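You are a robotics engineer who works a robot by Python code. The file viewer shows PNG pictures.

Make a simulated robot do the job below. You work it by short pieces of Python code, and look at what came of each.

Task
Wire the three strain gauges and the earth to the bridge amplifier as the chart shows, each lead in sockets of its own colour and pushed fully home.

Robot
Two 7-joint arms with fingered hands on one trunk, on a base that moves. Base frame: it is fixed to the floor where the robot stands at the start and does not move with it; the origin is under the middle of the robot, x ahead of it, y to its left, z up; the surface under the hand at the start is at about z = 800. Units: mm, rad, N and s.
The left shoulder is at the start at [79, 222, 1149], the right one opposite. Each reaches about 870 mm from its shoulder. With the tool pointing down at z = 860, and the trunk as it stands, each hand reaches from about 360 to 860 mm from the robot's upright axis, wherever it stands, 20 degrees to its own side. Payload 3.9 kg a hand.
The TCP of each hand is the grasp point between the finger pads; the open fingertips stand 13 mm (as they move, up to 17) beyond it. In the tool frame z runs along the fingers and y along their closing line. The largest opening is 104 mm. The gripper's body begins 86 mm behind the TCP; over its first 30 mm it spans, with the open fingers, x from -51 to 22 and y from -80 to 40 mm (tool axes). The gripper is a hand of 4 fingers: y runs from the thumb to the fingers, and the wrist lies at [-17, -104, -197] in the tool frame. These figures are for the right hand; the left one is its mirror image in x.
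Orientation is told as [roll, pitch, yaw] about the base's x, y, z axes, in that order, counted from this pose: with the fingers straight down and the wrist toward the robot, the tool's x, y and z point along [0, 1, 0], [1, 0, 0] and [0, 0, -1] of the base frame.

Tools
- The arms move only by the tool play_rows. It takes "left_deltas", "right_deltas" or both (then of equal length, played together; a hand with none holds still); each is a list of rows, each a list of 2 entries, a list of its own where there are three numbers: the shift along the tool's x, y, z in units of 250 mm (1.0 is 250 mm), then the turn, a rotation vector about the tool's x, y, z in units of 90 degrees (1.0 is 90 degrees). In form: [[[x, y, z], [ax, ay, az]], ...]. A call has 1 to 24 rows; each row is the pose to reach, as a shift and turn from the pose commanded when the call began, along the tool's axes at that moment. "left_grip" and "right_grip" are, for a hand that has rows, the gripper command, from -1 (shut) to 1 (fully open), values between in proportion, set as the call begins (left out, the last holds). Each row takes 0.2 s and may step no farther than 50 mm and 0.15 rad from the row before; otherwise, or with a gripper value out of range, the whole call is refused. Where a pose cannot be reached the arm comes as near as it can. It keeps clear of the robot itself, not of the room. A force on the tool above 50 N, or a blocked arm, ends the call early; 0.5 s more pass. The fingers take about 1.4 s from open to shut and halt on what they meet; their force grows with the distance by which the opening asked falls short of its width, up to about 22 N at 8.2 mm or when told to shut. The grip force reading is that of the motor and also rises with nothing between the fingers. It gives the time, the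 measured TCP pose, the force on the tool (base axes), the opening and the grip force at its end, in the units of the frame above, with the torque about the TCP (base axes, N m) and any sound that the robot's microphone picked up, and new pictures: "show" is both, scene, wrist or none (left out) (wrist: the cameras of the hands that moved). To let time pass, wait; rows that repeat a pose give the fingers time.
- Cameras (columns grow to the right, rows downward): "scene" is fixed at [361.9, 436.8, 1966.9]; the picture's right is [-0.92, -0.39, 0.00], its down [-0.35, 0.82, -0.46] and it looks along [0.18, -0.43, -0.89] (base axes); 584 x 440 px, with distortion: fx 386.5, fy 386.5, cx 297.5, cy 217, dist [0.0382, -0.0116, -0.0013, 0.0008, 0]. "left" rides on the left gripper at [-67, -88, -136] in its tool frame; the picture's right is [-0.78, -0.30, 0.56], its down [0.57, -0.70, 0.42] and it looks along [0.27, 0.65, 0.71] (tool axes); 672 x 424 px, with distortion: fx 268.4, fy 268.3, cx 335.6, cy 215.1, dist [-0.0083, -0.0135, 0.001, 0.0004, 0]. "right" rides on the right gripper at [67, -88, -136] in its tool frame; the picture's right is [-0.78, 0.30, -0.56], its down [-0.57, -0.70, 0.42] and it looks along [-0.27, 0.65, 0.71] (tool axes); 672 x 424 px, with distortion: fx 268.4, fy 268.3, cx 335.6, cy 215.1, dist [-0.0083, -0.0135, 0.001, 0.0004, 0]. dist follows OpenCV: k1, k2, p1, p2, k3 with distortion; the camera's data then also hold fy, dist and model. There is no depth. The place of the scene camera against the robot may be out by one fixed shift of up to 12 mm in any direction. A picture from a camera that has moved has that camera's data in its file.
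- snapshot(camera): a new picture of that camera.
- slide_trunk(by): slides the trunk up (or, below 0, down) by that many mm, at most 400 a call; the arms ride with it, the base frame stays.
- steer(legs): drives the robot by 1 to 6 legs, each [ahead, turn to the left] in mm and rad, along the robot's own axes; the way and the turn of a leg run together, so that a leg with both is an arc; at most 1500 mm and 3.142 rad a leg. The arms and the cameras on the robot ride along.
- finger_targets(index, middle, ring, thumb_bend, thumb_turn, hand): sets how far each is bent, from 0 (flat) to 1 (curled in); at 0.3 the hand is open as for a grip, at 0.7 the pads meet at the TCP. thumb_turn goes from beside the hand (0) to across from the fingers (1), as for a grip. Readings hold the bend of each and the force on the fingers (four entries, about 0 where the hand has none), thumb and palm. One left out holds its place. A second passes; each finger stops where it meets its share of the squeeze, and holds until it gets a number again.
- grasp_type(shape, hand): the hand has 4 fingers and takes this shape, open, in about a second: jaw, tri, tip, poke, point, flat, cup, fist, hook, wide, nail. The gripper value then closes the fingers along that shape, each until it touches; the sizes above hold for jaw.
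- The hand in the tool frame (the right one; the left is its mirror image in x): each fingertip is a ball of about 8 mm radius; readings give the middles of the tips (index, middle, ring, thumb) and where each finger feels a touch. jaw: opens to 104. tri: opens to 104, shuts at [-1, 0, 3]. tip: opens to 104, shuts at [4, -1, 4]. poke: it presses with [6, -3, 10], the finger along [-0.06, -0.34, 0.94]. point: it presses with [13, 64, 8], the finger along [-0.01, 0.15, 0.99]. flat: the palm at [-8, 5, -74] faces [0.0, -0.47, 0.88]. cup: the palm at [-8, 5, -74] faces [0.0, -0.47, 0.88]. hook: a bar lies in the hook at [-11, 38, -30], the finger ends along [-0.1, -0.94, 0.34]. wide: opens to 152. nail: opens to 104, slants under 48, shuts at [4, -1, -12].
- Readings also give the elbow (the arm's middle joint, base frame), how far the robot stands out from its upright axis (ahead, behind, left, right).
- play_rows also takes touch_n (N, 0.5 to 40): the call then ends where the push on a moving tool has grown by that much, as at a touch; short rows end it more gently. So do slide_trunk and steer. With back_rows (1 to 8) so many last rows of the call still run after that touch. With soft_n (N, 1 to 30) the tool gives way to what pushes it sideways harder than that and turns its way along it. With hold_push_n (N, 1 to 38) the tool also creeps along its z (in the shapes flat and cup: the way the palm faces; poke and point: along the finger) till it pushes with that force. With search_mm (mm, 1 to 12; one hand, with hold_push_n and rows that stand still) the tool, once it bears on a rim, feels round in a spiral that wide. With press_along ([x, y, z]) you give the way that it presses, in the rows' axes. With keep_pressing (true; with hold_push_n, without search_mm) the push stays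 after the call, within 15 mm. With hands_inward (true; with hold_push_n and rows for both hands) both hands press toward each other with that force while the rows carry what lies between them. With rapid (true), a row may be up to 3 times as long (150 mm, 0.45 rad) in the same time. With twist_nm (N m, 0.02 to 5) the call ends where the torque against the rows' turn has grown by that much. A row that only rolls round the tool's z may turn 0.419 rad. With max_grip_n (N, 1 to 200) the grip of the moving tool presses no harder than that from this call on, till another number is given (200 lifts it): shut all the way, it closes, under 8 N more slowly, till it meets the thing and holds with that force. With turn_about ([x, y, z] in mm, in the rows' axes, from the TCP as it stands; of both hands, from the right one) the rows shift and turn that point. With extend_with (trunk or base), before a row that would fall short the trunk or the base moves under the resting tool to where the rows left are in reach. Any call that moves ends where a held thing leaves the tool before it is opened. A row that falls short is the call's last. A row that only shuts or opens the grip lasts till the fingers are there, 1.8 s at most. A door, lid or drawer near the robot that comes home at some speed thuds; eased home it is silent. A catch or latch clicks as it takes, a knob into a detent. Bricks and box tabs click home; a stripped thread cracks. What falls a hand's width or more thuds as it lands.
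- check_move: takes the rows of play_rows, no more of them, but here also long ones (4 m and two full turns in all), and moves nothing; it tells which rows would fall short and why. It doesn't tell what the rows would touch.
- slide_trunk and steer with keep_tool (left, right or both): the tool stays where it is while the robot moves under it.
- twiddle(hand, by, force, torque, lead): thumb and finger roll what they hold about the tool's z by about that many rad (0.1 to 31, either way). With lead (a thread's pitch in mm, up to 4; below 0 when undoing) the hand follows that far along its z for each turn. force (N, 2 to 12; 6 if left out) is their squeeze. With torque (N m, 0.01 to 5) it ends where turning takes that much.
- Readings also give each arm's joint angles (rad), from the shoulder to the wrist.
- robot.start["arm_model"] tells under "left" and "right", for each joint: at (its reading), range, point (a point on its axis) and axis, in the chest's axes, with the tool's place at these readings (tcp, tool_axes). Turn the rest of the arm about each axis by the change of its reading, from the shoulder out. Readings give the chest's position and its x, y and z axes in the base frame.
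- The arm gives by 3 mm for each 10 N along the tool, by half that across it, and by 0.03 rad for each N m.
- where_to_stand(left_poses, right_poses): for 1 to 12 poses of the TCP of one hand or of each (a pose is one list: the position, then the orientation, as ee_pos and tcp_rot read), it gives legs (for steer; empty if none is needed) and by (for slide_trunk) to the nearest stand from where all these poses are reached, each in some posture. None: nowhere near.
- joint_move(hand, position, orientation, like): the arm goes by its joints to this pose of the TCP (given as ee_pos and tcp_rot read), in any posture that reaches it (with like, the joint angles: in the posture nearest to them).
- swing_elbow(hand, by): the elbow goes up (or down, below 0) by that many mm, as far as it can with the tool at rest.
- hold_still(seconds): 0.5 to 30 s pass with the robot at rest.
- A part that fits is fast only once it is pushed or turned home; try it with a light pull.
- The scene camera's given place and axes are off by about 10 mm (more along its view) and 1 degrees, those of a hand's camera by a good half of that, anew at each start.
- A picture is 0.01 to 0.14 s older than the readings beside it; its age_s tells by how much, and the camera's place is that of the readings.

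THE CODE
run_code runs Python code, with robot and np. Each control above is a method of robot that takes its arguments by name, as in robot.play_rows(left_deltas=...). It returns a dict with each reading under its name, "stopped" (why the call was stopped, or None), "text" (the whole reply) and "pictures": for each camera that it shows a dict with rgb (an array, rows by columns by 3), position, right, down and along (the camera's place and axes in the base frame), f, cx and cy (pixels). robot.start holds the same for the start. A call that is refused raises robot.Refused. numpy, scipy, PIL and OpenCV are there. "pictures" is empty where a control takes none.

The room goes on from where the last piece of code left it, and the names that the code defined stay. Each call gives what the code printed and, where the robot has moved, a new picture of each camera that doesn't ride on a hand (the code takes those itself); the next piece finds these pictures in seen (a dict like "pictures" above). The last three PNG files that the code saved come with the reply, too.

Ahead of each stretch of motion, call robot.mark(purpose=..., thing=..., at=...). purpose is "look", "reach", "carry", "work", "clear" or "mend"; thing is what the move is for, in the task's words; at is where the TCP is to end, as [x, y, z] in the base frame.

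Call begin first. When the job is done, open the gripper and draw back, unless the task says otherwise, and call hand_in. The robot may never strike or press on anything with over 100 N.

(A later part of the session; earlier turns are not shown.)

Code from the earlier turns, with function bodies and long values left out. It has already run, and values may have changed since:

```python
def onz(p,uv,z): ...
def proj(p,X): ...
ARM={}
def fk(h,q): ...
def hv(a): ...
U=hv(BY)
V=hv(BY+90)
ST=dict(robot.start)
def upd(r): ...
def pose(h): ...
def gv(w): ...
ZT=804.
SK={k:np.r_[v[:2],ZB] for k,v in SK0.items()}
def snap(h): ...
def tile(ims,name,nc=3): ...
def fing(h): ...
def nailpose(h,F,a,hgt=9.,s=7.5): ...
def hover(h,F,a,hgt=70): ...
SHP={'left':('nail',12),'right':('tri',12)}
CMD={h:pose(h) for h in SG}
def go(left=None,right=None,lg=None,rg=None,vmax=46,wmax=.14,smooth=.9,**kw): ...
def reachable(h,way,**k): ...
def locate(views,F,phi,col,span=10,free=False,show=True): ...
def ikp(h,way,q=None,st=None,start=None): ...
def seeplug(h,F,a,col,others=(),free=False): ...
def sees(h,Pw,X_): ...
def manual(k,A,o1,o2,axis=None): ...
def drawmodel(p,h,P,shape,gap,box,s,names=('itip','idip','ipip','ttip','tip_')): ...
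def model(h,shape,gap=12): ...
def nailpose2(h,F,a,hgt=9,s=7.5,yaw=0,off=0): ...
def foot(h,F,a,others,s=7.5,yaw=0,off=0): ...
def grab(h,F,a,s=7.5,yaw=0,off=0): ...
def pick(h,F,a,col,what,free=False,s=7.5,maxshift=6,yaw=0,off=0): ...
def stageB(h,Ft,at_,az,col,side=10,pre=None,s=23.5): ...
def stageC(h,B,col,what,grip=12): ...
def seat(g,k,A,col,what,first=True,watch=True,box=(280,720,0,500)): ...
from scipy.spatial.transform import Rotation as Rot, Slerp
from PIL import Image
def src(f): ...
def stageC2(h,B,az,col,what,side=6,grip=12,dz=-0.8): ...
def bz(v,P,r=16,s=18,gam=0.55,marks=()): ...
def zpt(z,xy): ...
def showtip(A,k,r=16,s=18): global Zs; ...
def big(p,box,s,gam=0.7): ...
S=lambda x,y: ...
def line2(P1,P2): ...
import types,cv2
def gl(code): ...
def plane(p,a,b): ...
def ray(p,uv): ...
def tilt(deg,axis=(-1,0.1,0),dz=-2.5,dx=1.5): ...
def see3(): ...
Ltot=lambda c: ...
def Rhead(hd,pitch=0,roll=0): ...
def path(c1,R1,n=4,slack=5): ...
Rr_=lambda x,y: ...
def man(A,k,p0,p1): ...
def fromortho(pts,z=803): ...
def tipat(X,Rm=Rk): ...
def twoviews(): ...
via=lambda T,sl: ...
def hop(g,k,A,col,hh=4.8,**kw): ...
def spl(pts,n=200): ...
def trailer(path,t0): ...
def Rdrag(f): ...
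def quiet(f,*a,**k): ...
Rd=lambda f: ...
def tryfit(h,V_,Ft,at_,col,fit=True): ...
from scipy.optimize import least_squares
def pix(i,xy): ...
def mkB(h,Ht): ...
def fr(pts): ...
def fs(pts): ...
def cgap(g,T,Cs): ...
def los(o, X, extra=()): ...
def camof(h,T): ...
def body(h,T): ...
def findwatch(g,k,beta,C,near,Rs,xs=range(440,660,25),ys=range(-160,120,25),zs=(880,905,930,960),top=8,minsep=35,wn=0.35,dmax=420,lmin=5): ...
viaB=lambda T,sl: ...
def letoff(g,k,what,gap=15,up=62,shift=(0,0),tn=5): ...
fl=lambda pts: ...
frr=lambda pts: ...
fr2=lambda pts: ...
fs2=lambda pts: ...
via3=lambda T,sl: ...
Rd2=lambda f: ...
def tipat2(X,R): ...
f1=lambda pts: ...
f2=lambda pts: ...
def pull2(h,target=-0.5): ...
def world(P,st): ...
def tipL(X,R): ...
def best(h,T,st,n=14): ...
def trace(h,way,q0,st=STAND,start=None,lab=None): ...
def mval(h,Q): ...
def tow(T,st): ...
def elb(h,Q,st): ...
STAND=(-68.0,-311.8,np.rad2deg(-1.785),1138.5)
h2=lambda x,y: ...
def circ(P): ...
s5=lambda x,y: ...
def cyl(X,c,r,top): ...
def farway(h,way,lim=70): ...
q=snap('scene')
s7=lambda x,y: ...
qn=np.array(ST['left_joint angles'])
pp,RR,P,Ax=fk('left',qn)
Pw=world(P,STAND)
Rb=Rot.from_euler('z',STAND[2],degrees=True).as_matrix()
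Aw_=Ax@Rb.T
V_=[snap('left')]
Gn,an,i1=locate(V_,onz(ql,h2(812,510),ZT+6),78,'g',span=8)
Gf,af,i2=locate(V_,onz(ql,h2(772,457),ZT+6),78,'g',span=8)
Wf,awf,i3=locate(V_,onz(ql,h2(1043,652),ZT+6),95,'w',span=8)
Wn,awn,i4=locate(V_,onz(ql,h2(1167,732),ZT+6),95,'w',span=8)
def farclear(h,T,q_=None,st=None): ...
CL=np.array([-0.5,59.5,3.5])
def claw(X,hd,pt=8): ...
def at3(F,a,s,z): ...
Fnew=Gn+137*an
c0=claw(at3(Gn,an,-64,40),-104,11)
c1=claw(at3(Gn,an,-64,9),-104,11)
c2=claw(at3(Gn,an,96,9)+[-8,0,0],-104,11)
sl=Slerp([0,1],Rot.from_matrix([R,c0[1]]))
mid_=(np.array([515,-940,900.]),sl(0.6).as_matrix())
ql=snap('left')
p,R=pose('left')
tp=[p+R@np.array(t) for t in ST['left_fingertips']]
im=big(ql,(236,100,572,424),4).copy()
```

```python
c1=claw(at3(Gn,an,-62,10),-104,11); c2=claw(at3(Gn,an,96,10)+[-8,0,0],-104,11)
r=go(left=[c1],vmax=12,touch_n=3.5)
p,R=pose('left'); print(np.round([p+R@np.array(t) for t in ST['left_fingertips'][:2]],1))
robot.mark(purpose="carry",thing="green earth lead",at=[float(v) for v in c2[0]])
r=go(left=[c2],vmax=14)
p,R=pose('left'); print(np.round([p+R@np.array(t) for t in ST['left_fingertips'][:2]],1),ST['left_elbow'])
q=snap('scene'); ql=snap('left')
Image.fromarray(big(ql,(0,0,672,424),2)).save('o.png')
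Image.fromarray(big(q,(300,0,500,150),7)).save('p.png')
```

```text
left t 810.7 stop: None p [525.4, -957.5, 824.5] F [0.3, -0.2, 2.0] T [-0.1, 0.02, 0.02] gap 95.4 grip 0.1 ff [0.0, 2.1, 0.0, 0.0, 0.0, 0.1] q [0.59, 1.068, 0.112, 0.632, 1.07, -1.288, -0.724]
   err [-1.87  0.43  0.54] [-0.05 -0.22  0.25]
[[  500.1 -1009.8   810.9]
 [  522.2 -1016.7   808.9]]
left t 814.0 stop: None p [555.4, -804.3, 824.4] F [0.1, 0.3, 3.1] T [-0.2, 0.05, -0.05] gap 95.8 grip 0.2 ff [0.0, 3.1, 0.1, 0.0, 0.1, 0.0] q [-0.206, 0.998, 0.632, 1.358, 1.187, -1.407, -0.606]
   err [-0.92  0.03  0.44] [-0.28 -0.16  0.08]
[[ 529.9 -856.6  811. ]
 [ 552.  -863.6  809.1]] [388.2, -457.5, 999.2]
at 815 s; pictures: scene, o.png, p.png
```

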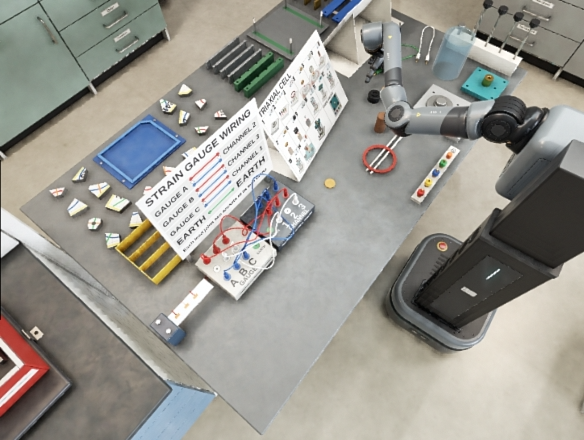

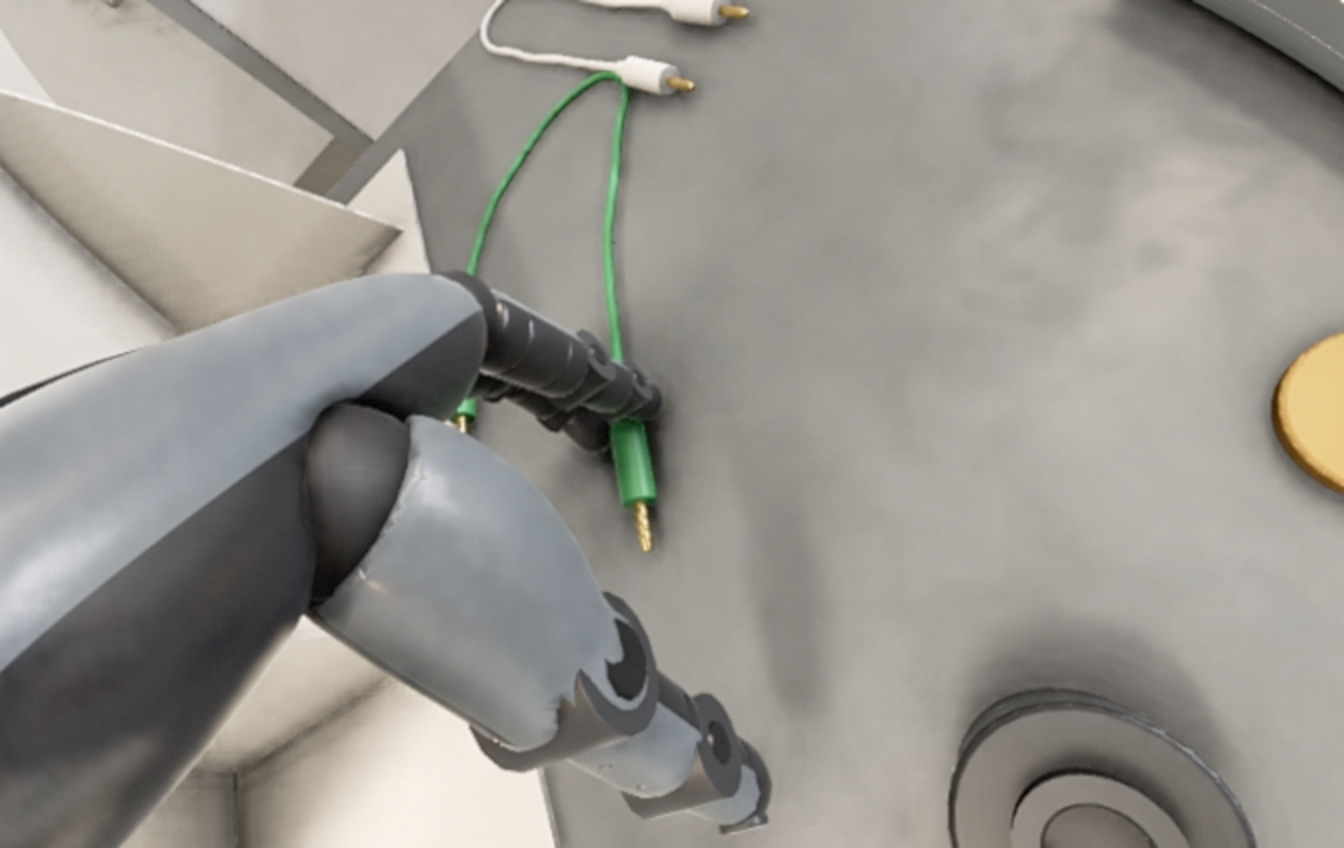

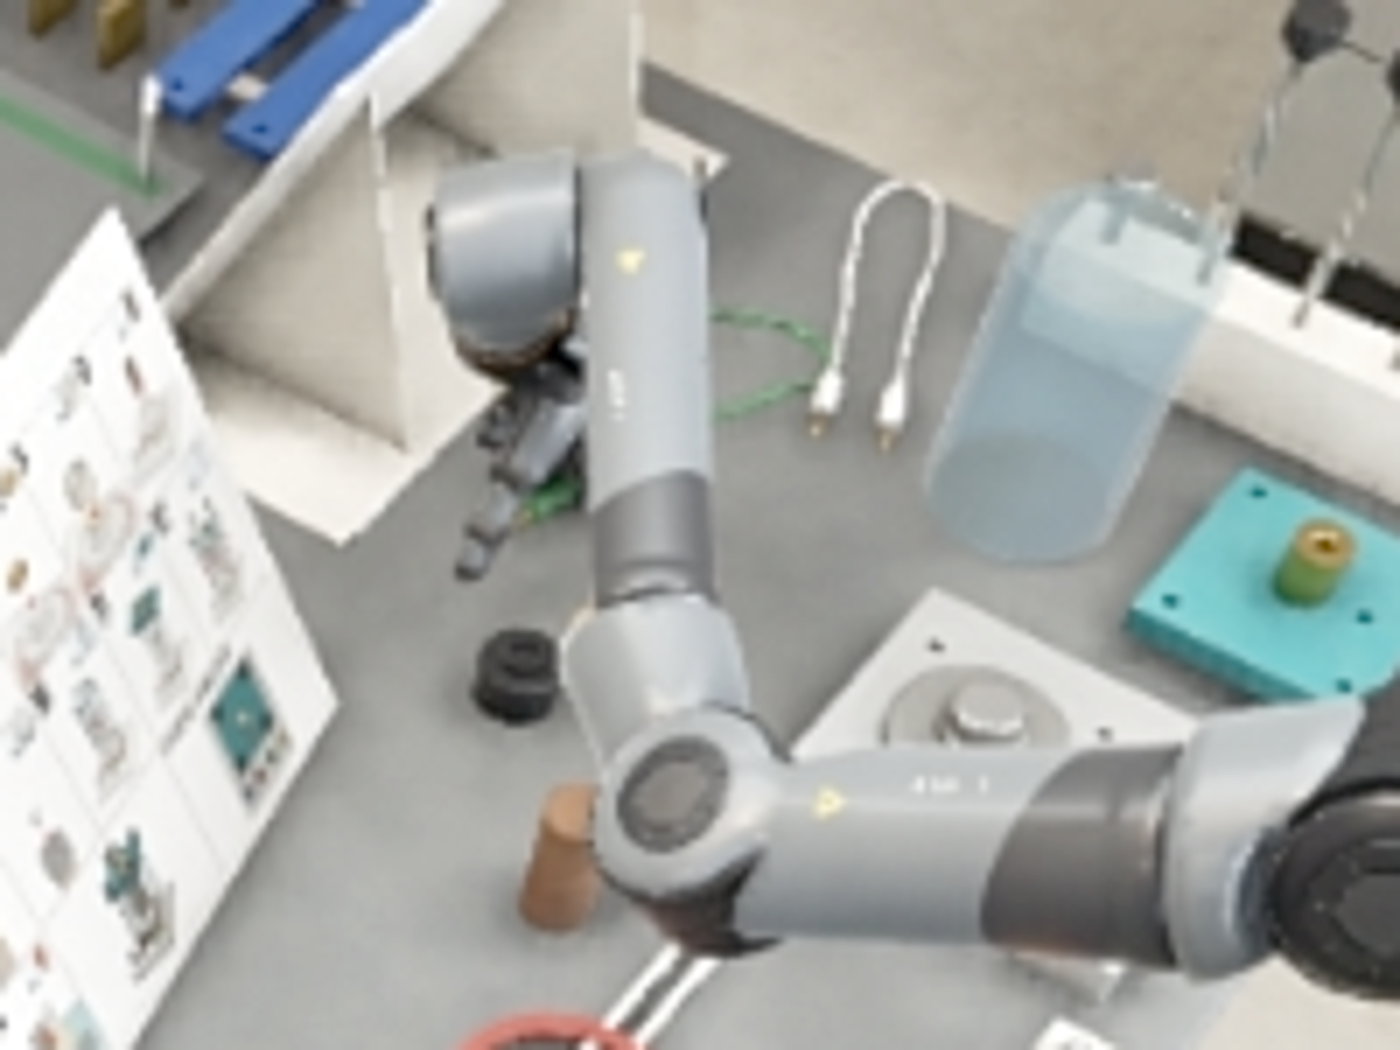

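```python
V_=[snap('left')]
g0=onz(ql,h2(640,500),ZT+6); g1=onz(ql,h2(628,425),ZT+6); print(g0,g1,np.rad2deg(np.arctan2(*(g0-g1)[[1,0]])))
F,a,ims=locate(V_,g0,np.rad2deg(np.arctan2(*(g0-g1)[[1,0]])),'g',span=4); tile(ims,'o.png')
Fo=onz(ql,h2(465,415),ZT+6); print('partner',Fo)
SHP['left']=('nail',24)
foot('left',F,a,[(Fo,hv(60))])
Hh=hover('left',F,a,66); T=nailpose('left',F,a)
sv=(STAND,CMD['left'])
for up in (0,80,140):
    STAND=(sv[0][0],sv[0][1],sv[0][2],sv[0][3]+up); CMD['left']=(sv[1][0]+[0,0,max(up,45)],sv[1][1]); print(up,end=' '); farway('left',[Hh,T])
STAND,CMD['left']=sv
```

```text
[ 557.09 -828.25  805.17] [ 542.7  -853.96  805.17] 60.76946727818597
plug [ 557.23 -827.01  805.17] phi 62.4 tilt -0.0 q 0.82
partner [ 598.22 -929.83  805.17]
footprint [(59.1, 'ipip')]
0 14 rows m0.47(j6) |q6|min 1.36 e0 [-0.1  0.7  0.4  1.5  0.2 -1.4  1.1] elbow [[ 337. -463.  932.]] {'brown': (26, 'fore'), 'ped': (40, 'fore2'), 'rack': (42, 'idip'), 'triax': (21, 'wrist')}
80 14 rows m0.63(j6) |q6|min 1.24 e0 [-0.1  0.6  0.4  1.4  0.  -1.2  1.1] elbow [[ 303. -473.  986.]] {'brown': (69, 'fore'), 'ped': (44, 'fore2'), 'rack': (42, 'idip'), 'triax': (29, 'wrist')}
140 14 rows m0.63(j6) |q6|min 1.08 e0 [-0.   0.5  0.4  1.2 -0.1 -1.1  1.1] elbow [[ 285. -487. 1037.]] {'ped': (49, 'fore2'), 'rack': (42, 'idip'), 'triax': (44, 'wrist')}
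at 817 s; pictures: o.png
```

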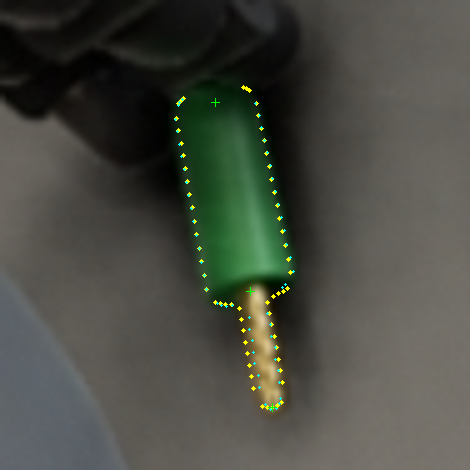

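```python
robot.mark(purpose="reach",thing="green earth lead",at=[float(v) for v in T[0]])
p,R=CMD['left']; r=go(left=[(p-14*a+[0,0,6],R)],vmax=10)
r=upd(robot.slide_trunk(by=95)); print(r['stopped'],ST['chest position'])
def resync():
    global STAND
    c=ST['chest position']; STAND=(c[0],c[1],np.rad2deg(ST['robot x, y, heading'][2]),c[2])
    for h in ('left','right'): CMD[h]=pose(h)
resync()
upd(robot.grasp_type(shape='nail',hand='left')); SHP['left']=('nail',60)
p,R=CMD['left']; sl=Slerp([0,1],Rot.from_matrix([R,Hh[1]]))
way=[((p+Hh[0])/2+[-8,0,12],sl(0.55).as_matrix()),Hh]
farway('left',way)
SHP['left']=('nail',24)
if reachable('left',way+[T]):
    r=go(left=way,lg=gv(23),vmax=40,wmax=0.135); print(ST['left_elbow'])
    F1,a1=seeplug('left',F,a,'g')
    q=snap('scene'); Image.fromarray(big(q,(300,0,500,150),7)).save('p.png')
```

```text
left t 818.5 stop: None p [549.5, -816.6, 829.9] F [-0.7, 0.3, 1.1] T [0.01, 0.0, 0.04] gap 95.5 grip 0.1 ff [0.0, 0.0, 0.0, 0.0, 0.1, 0.0] q [-0.171, 1.014, 0.602, 1.351, 1.182, -1.417, -0.579]
   err [-0.02  0.13 -0.21] [0.26 0.02 0.1 ]
None [-68.7, -311.9, 1233.2]
13 rows m0.62(j6) |q6|min 1.27 e0 [-0.1  0.6  0.5  1.5  0.  -1.4  1.1] elbow [[ 310. -452. 1003.]] {'rack': (69, 'idip'), 'triax': (40, 'wrist')}
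left t 825.9 stop: None p [547.6, -812.1, 855.0] F [-0.4, 0.7, -0.9] T [0.02, 0.01, 0.03] gap 22.3 grip 0.0 ff [0.0, 0.0, 0.0, 0.0, 0.0, 0.1] q [-0.126, 0.585, 0.485, 1.546, 0.023, -1.363, 1.059]
   err [ 1.25 -0.16  2.03] [-0.52 -0.14 -0.26]
[302.8, -455.2, 997.4]
plug [ 555.54 -827.54  805.17] phi 62.4 tilt -0.0 q 0.9
footprint []
at 826 s; pictures: scene, o.png, p.png
```

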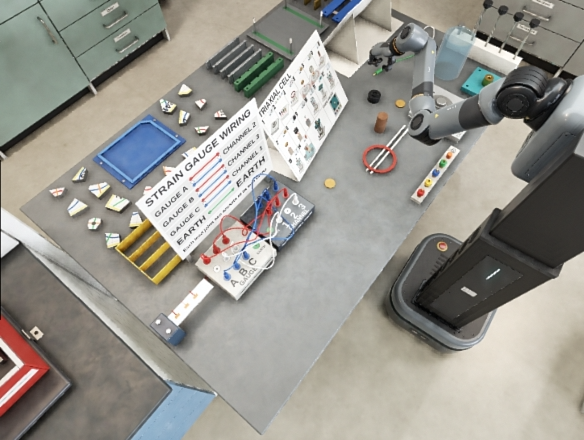

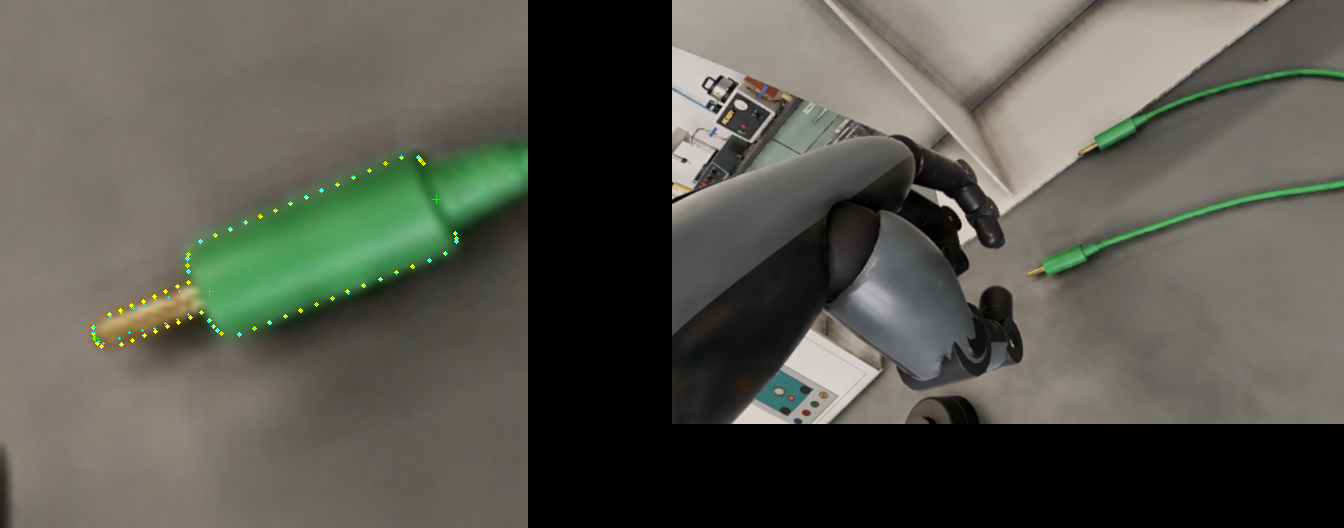

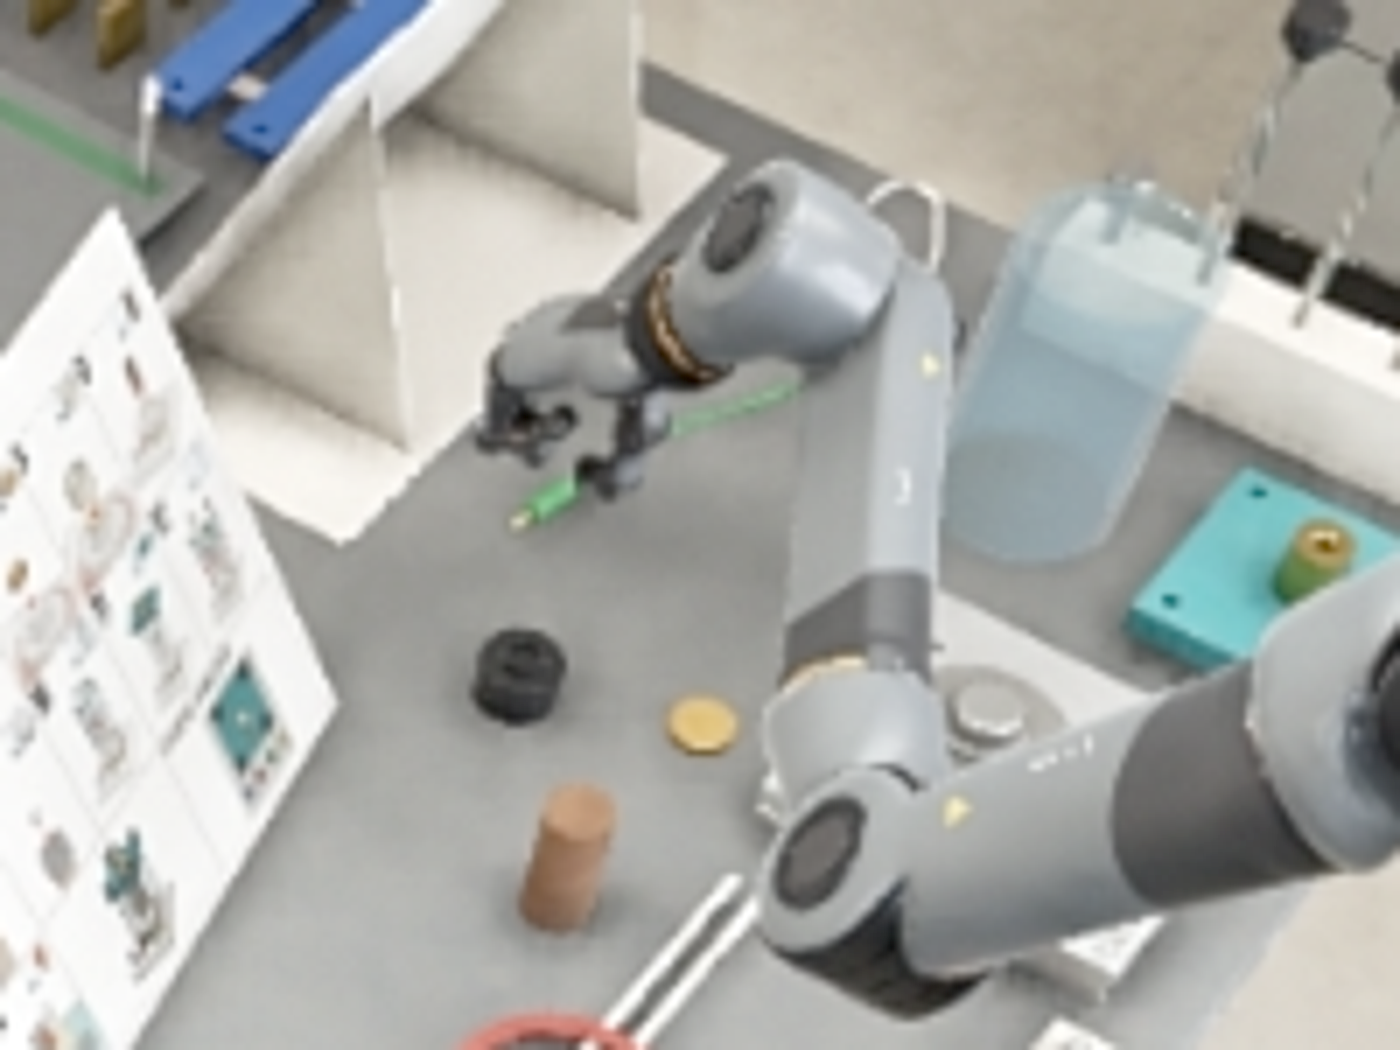

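```python
farway('left',[nailpose('left',F1,a1)])
H=pick('left',F1,a1,'g','green earth lead',s=8.5)
print(H)
```

```text
2 rows m0.72(j6) |q6|min 1.20 e0 [-0.1  0.6  0.4  1.3 -0.  -1.2  1.1] elbow [[ 298. -476.  998.]] {'ped': (45, 'fore2'), 'rack': (43, 'idip')}
plug [ 555.56 -827.52  805.17] phi 62.3 tilt -0.0 q 0.92
left t 826.9 stop: None p [553.8, -829.4, 809.6] F [-0.5, -0.2, -0.3] T [-0.05, -0.01, 0.02] gap 22.3 grip 0.0 ff [0.1, 0.1, 0.0, 0.0, 0.0, 0.0] q [-0.056, 0.586, 0.433, 1.353, -0.009, -1.232, 1.094]
   err [0.17 1.35 1.63] [-0.31  0.15 -0.16]
left t 828.7 stop: stopped in row 6 (left hand): the force on the tool changed by as much as was asked; the commanded pose now lies on the row's line, as far along as the tool got p [554.3, -831.6, 796.3] F [0.0, -0.5, 0.5] T [-0.02, 0.02, 0.0] gap 23.0 grip 0.0 ff [0.2, 0.0, 0.0, 0.0, 0.0, 0.1] q [-0.047, 0.581, 0.422, 1.312, -0.021, -1.197, 1.105]
  !! ["stopped in row 6 (left hand): the force on the tool changed by as much as was asked; the commanded pose now lies on the row's line, as far along as the tool got"]
left bend [0.72, 0.93, 0.95, 0.5, 1.0] ff [0.2, 0.0, 0.0, 0.0, 0.0, 0.1] tips [-9.3, 18.3, -12.1] [-0.8, -19.7, -13.3] touch [None, [9.9, 63.2, 12.0], None, None] gap 23.0 F [-2.74, -1.23, 0.44]
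(array([ 569.15, -845.74,  808.44]), array([ 535.25, -826.58,  809.62])) aim [ 551.61 -835.05  805.17]
tips above table 9.9
left t 830.8 stop: None p [554.7, -831.6, 795.3] F [0.4, -0.2, 3.2] T [-0.02, 0.02, 0.01] gap 7.3 grip 5.0 ff [6.2, 0.0, 0.1, 0.0, 5.3, 0.0] q [-0.045, 0.579, 0.422, 1.307, -0.023, -1.192, 1.107]
left bend [0.75, 1.0, 1.0, 0.5, 1.0] ff [6.2, 0.0, 0.1, 0.0, 5.3, 0.0] tips [-8.5, 8.0, -11.9] [-0.4, -15.3, -14.2] touch [[-7.0, 3.4, -9.1], None, None, [-3.8, -9.2, -10.4]] gap 7.3 F [0.43, 0.45, 3.31]
left t 831.6 stop: None p [554.7, -831.3, 809.8] F [0.4, 0.0, -0.7] T [0.0, -0.03, 0.01] gap 7.2 grip 4.9 ff [4.5, 0.0, 0.0, 0.0, 4.5, 0.0] q [-0.051, 0.585, 0.436, 1.349, -0.012, -1.234, 1.091]
left bend [0.75, 1.0, 1.0, 0.5, 1.0] ff [4.5, 0.0, 0.0, 0.0, 4.5, 0.0] tips [-8.5, 8.0, -11.9] [-0.4, -15.3, -14.2] touch [[-6.7, 2.7, -11.9], None, None, [-2.8, -9.1, -12.4]] gap 7.2 F [0.43, 0.45, 3.31]
held F [ 3.99 -1.69 -9.65] a [ 0.96  0.27 -0.06] tip [ 20.35   2.83 -10.63] theta -3.4 side 15.4 grip s 8.1
(array([ 3.99, -1.69, -9.65]), array([ 0.96,  0.27, -0.06]))
at 832 s; pictures: scene, o.png
```

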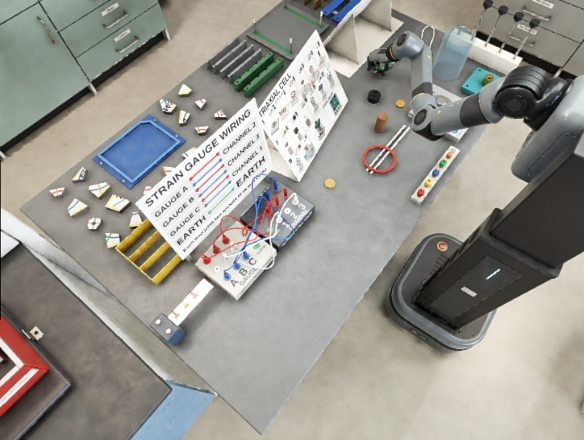

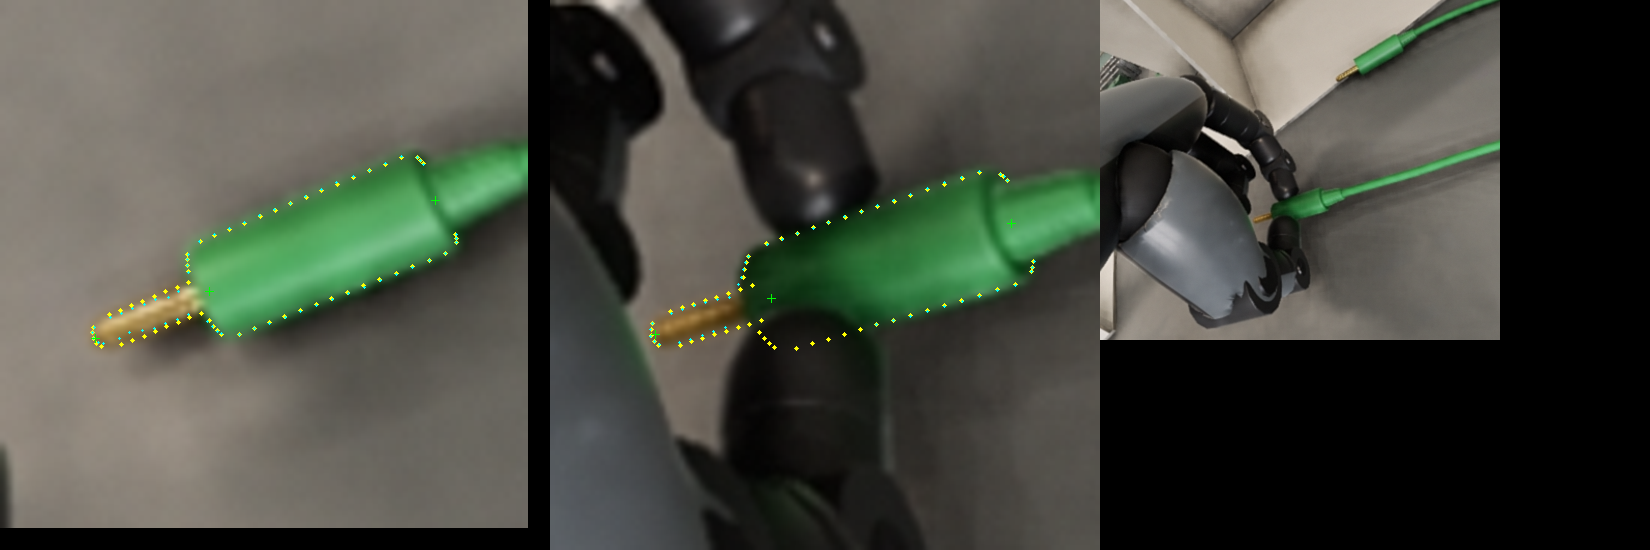

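```python
SHP['left']=('nail',6); resync0=None
c=ST['chest position']; STAND=(c[0],c[1],np.rad2deg(ST['robot x, y, heading'][2]),c[2]); print(STAND)
def rob(pos,hd,pt,rl,st=None):
    st=st or STAND; Rb=Rot.from_euler('z',st[2],degrees=True).as_matrix()
    return (np.r_[(Rb@np.array([pos[0],pos[1],0]))[:2]+np.array(st[:2]),pos[2]],Rb@Rhead(hd,pt,rl))
res=[]
for rl in (45,60,75):
  for hdw in (-45,-65,-85):
    for hdr in (-20,-40,-60):
      for pos in [(460,340,1370),(500,340,1370)]:
        A_=(np.array([535,-865,1000.]),Rhead(-25,0,rl*0.45)); B_=(np.array([515,-875,1200.]),Rhead((hdw-25)/2,0,rl*0.85)); C_=(np.array([490,-840,1350.]),Rhead(hdw,0,rl))
        E_=rob(pos,hdr,0,rl); sl=Slerp([0,1],Rot.from_matrix([C_[1],E_[1]])); M_2=(np.array([330,-775,1380.]),sl(0.5).as_matrix())
        Q=ikp('left',[A_,B_,C_,M_2,E_]); m=mval('left',Q); res.append((np.round(m,2),rl,hdw,hdr,pos,Q[-1][:7].round(1)))
res.sort(key=lambda r:-r[0][0]+r[0][1]*0.1); [print(r) for r in res[:12]]
```

```text
(-67.7, -312.5, np.float64(-102.27296643085194), 1232.7)
(array([0.06, 0.04, 1.32]), 45, -45, -20, (460, 340, 1370), array([ 1.6, -0.3,  0.7,  2. , -1.1, -1.9, -1.5]))
(array([0.06, 0.04, 1.32]), 45, -45, -40, (500, 340, 1370), array([ 1.8, -0.3,  1. ,  1.9, -1. , -1.9, -1.8]))
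(array([0.06, 0.04, 1.32]), 45, -45, -60, (460, 340, 1370), array([ 2.4, -0.2,  1.6,  1.9, -1.3, -1.9, -2.3]))
(array([0.06, 0.04, 1.32]), 45, -45, -60, (500, 340, 1370), array([ 2.2, -0.2,  1.5,  1.8, -1.1, -1.9, -2.2]))
(array([0.06, 0.04, 1.32]), 45, -85, -60, (460, 340, 1370), array([ 0.4,  1.5,  0.6,  2.2,  1.7, -1.5, -0.5]))
(array([0.06, 0.05, 1.33]), 60, -45, -60, (460, 340, 1370), array([ 2.2, -0.3,  1.4,  2.1, -1.1, -1.9, -2.5]))
(array([0.06, 0.05, 1.33]), 60, -45, -60, (500, 340, 1370), array([ 2.1, -0.3,  1.3,  2.1, -0.9, -1.9, -2.4]))
(array([0.06, 0.05, 1.33]), 60, -65, -40, (500, 340, 1370), array([ 1.5, -0.3,  0.6,  2.1, -0.7, -1.9, -1.8]))
(array([0.06, 0.05, 1.33]), 60, -65, -60, (460, 340, 1370), array([ 2.2, -0.3,  1.4,  2.1, -1.1, -1.9, -2.5]))
(array([0.06, 0.05, 1.33]), 60, -65, -60, (500, 340, 1370), array([ 2.1, -0.3,  1.3,  2.1, -0.9, -1.9, -2.4]))
(array([0.06, 0.06, 1.3 ]), 45, -85, -40, (500, 340, 1370), array([ 0.2,  1.9,  0.5,  2.2,  1.5, -1.3, -0.1]))
(array([0.06, 0.07, 1.32]), 45, -85, -60, (500, 340, 1370), array([ 0.4,  1.6,  0.5,  2.1,  1.7, -1.4, -0.6]))
at 832 s; pictures: none, as the robot has not moved
```

```python
from scipy.optimize import minimize
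def fkw(h,q_,st):
    p_,R_,P,Ax=fk(h,q_); Rb=Rot.from_euler('z',st[2],degrees=True).as_matrix(); return world(p_,st),Rb@R_
def comfy(h,pos,sinup,q0,st,at_=None,wq=0.15):
    rng=ARM[h]['rng']; mid=rng.mean(1); half=(rng[:,1]-rng[:,0])/2; at_=H[1] if at_ is None else at_
    def f(q_):
        p_,R_=fkw(h,q_,st); m=half-np.abs(q_-mid)
        return np.r_[(p_-pos)/5,max(0,sinup-(R_@at_)[2])*30,np.maximum(0,0.55-m)*4,(q_-q0)*wq*3,max(0,0.7-abs(q_[5]))*3]
    s=least_squares(f,q0); return s.x
q0=np.array(ST['left_joint angles']); qs=[q0]
tg=[((535,-865,1000),0.3),((515,-875,1180),0.65),((490,-845,1345),0.85),((330,-775,1375),0.85),(rob((480,335,1375),0,0,0)[0],0.85)]
for pos,su in tg:
    q_=comfy('left',np.array(pos,float),su,qs[-1],STAND); qs.append(q_); p_,R_=fkw('left',q_,STAND)
    print(p_.round(0),q_.round(2),'pin',(R_@H[1]).round(2),'z',R_[:,2].round(2),'elbow',elb('left',[q_],STAND).round(0))
wayUp=[fkw('left',q_,STAND) for q_ in qs[1:]]
farway('left',wayUp); print(reachable('left',wayUp))
```

```text
[ 535. -865. 1000.] [-0.08  0.74  0.37  1.73 -0.18 -1.45  0.95] pin [0.62 0.72 0.3 ] z [ 0.38 -0.02 -0.92] elbow [[ 333. -476. 1025.]]
[ 515. -875. 1180.] [-0.13  1.    0.33  1.91 -0.37 -1.46  0.74] pin [0.48 0.59 0.65] z [ 0.79 -0.08 -0.6 ] elbow [[ 379. -479. 1082.]]
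[ 490. -845. 1345.] [-0.18  1.24  0.39  1.97 -0.58 -1.46  0.47] pin [0.02 0.53 0.85] z [ 0.99  0.02 -0.1 ] elbow [[ 408. -482. 1147.]]
[ 330. -775. 1375.] [ 0.33  0.67  0.11  1.99 -1.51 -1.47 -0.35] pin [-0.47  0.25  0.85] z [0.84 0.47 0.26] elbow [[ 281. -584. 1033.]]
[ 158. -853. 1375.] [ 0.54  0.48 -0.27  1.96 -1.49 -1.37 -0.38] pin [-0.38  0.37  0.85] z [0.94 0.02 0.34] elbow [[ 202. -630. 1029.]]
22 rows m0.06(j6) |q6|min 1.27 e0 [ 0.8  1.  -0.6  2.  -1.1 -1.8 -0.3] elbow [[ 291. -662. 1136.]] {'ped': (63, 'fore2')}
True
at 832 s; pictures: scene
```

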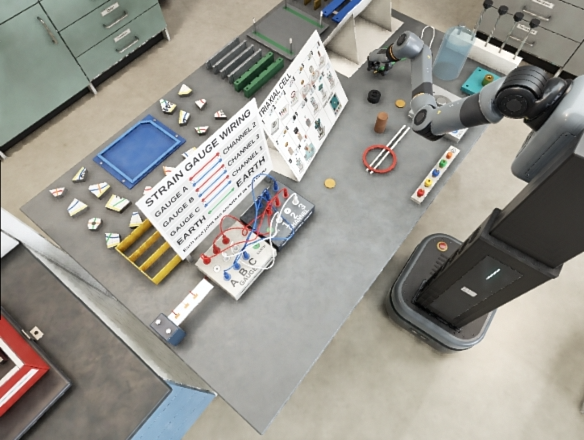

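```python
robot.mark(purpose="carry",thing="green earth lead",at=[490,-845,1345])
r=go(left=wayUp[:3],vmax=26,wmax=0.1); fing('left'); print(ST['left_elbow'],ST['chest position'])
q=snap('scene'); ql=snap('left'); qr=snap('right')
Image.fromarray(big(ql,(0,0,672,424),2)).save('o.png')
Image.fromarray(big(q,(300,0,540,150),6)).save('p.png')
```

```text
left t 836.6 stop: None p [488.6, -845.2, 1344.4] F [0.2, -0.1, 0.2] T [0.0, -0.01, 0.0] gap 7.2 grip 4.5 ff [4.4, 0.1, 0.1, 0.1, 4.4, 0.0] q [-0.206, 1.283, 0.384, 1.965, -0.553, -1.485, 0.506]
   err [-1.41 -0.19 -0.6 ] [ 0.13 -0.07  0.22]
left bend [0.75, 1.0, 1.0, 0.5, 1.0] ff [4.4, 0.1, 0.1, 0.1, 4.4, 0.0] tips [-8.5, 8.0, -11.9] [-0.4, -15.3, -14.2] touch [[-5.8, 2.4, -12.3], None, None, [-2.2, -8.6, -11.8]] gap 7.2 F [0.43, 0.45, 3.31]
[412.0, -477.7, 1158.2] [-67.2, -311.4, 1231.7]
at 838 s; pictures: scene, o.png, p.png
```

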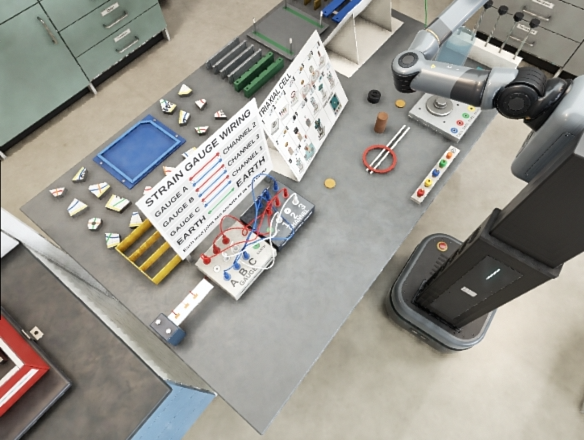

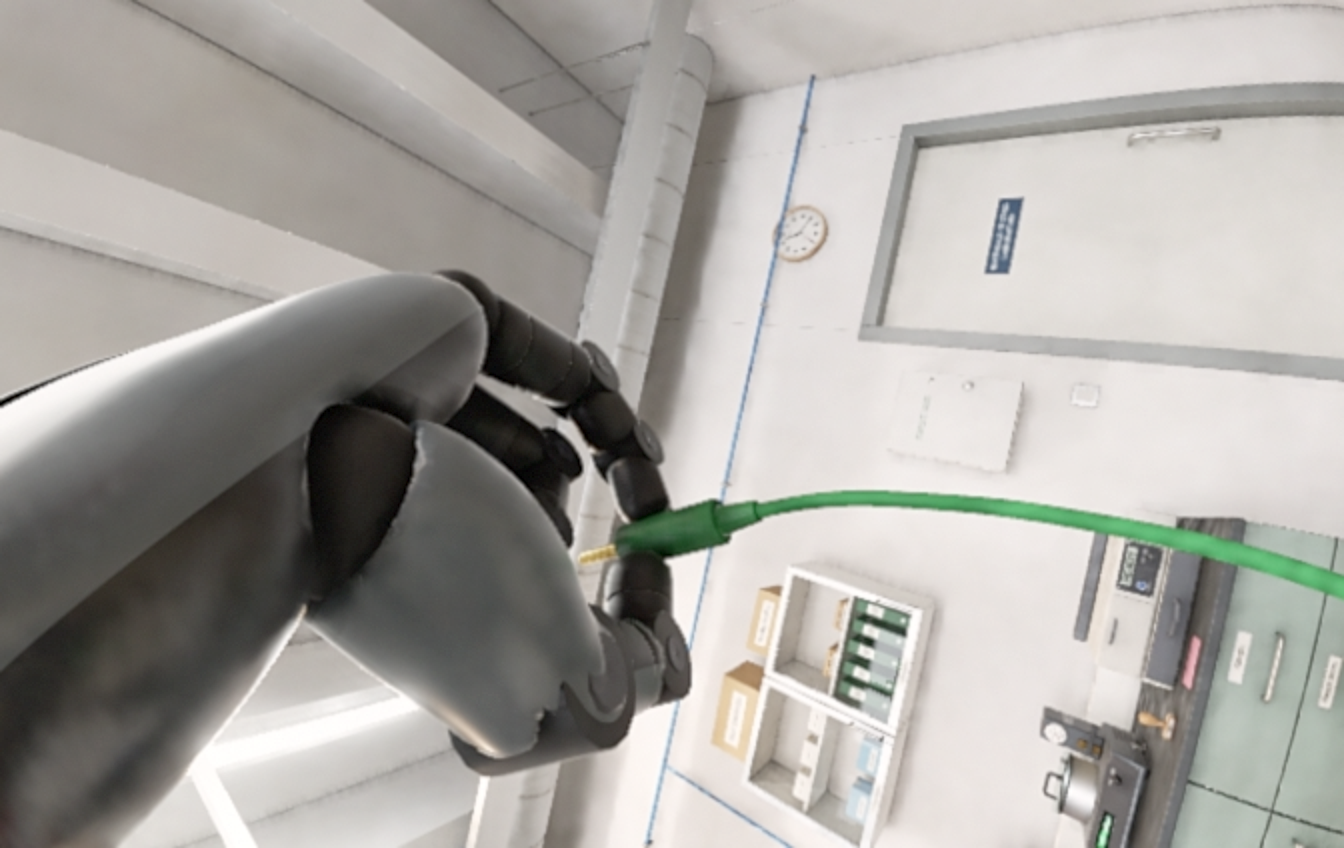

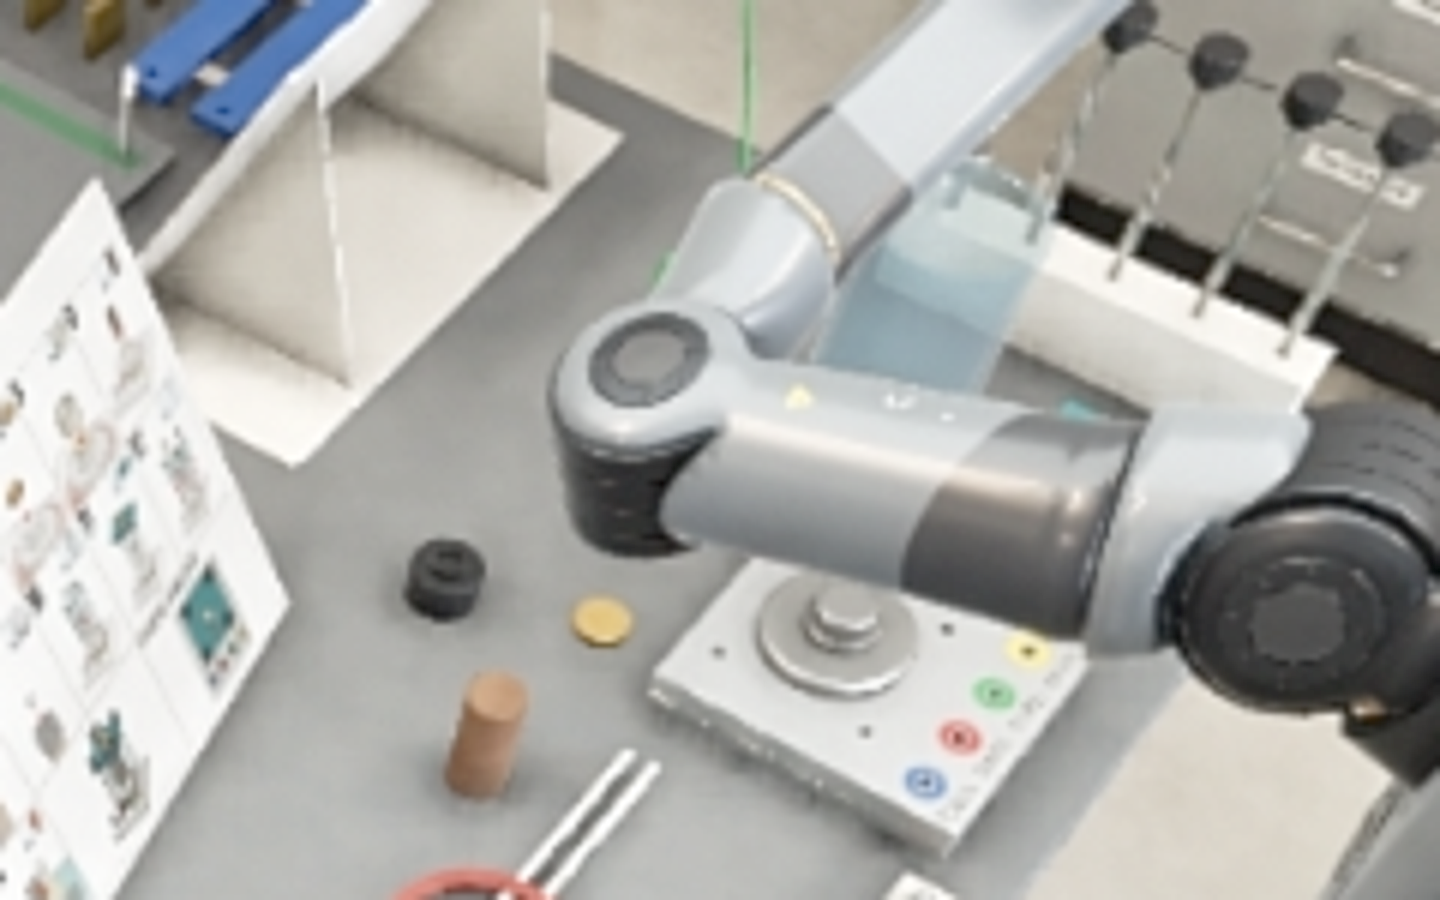

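```python
print([onz(q,np.array([410.,46]),z).round(0) for z in (870,900,930)])
q1=np.array(ST['left_joint angles']); qs=[q1]
for pos in [(410,-790,1372),(300,-780,1385),tuple(rob((490,335,1385),0,0,0)[0])]:
    qs.append(comfy('left',np.array(pos,float),0.85,qs[-1],STAND,wq=0.3))
way2=[fkw('left',q_,STAND) for q_ in qs[1:]]
print([w[0].round(0) for w in way2],qs[-1].round(2),(way2[-1][1]@H[1]).round(2),way2[-1][1][:,2].round(2))
farway('left',way2)
if reachable('left',way2):
    robot.mark(purpose="carry",thing="green earth lead",at=[440,150,1250])
    r=go(left=way2,vmax=20,wmax=0.08); fing('left'); print(ST['left_elbow'])
    q=snap('scene'); Image.fromarray(big(q,(300,0,584,200),5)).save('p.png')
```

```text
[array([ 459., -954.,  870.]), array([ 456., -916.,  900.]), array([ 454., -877.,  930.])]
[array([ 410., -790., 1372.]), array([ 300., -780., 1385.]), array([ 156., -863., 1385.])] [ 0.57  0.53 -0.29  1.97 -1.41 -1.37 -0.43] [-0.4   0.34  0.85] [ 0.93 -0.01  0.38]
11 rows m0.06(j6) |q6|min 1.53 e0 [ 0.8  1.  -0.7  2.  -1.  -1.8 -0.3] elbow [[ 296. -662. 1146.]] {}
left t 846.8 stop: None p [153.4, -862.9, 1382.3] F [-0.4, 0.4, 0.2] T [-0.01, 0.04, -0.01] gap 5.9 grip 4.9 ff [4.4, 0.1, 0.0, 0.1, 4.6, 0.0] q [0.665, 0.815, -0.49, 1.983, -1.206, -1.616, -0.347]
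   err [-2.11 -0.39 -2.69] [ 0.06 -0.28 -0.18]
left bend [0.75, 1.0, 1.0, 0.5, 1.0] ff [4.4, 0.1, 0.0, 0.1, 4.6, 0.0] tips [-8.5, 8.0, -11.9] [0.3, -13.4, -12.5] touch [[-6.1, 3.1, -11.1], None, None, [-2.1, -7.9, -11.5]] gap 5.9 F [0.43, 0.45, 3.31]
[267.2, -653.1, 1097.8]
at 848 s; pictures: scene, p.png
```

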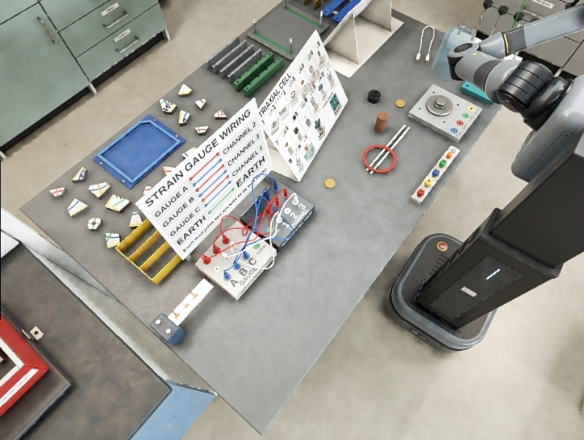

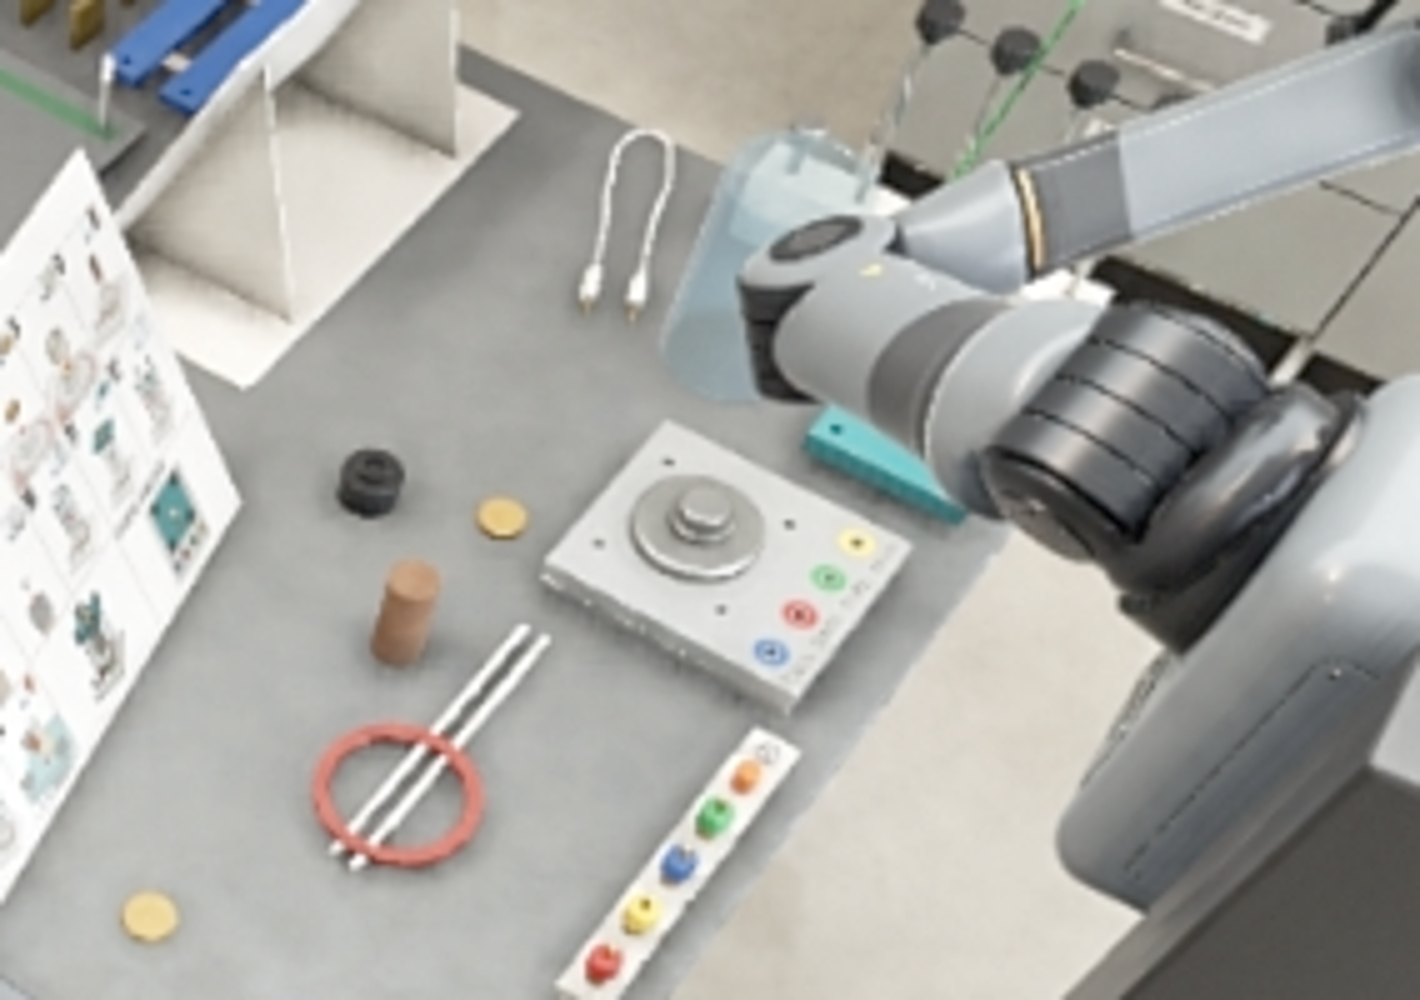

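```python
from PIL import Image
p=snap('scene')
Image.fromarray(p['rgb']).resize((1752,1320),Image.BICUBIC).save('s.png')
print(ST['robot x, y, heading'], ST['stands out'], ST['trunk travel left (down, up)'])
print({k:np.round(v,1) for k,v in SK.items()})
print(H)
```

```text
[-68.5, -310.4, -1.785] [553.0, 235.0, 480.0, 568.0] [-686.0, 254.0]
{'Ab': array([704.2, 187.4, 844. ]), 'Aw': array([744.8, 176. , 844. ]), 'Ar': array([785.4, 164.6, 844. ]), 'Bb': array([692.8, 146.9, 844. ]), 'Bw': array([733.4, 135.4, 844. ]), 'Br': array([774., 124., 844.]), 'Cb': array([681.3, 106.3, 844. ]), 'Cw': array([721.9,  94.8, 844. ]), 'Cr': array([762.5,  83.4, 844. ]), 'Gg': array([668.8,  61.8, 844. ]), 'Eg': array([650.3,  -3.9, 844. ]), '1w': array([637.7, -48.4, 844. ]), '1r': array([678.3, -59.8, 844. ]), '1b': array([718.9, -71.3, 844. ]), '2w': array([626.3, -89. , 844. ]), '2r': array([ 666.9, -100.4,  844. ]), '2b': array([ 707.5, -111.9,  844. ]), '3w': array([ 614.9, -129.6,  844. ]), '3r': array([ 655.5, -141. ,  844. ]), '3b': array([ 696. , -152.4,  844. ])}
(array([ 3.99, -1.69, -9.65]), array([ 0.96,  0.27, -0.06]))
at 851 s; pictures: s.png
```

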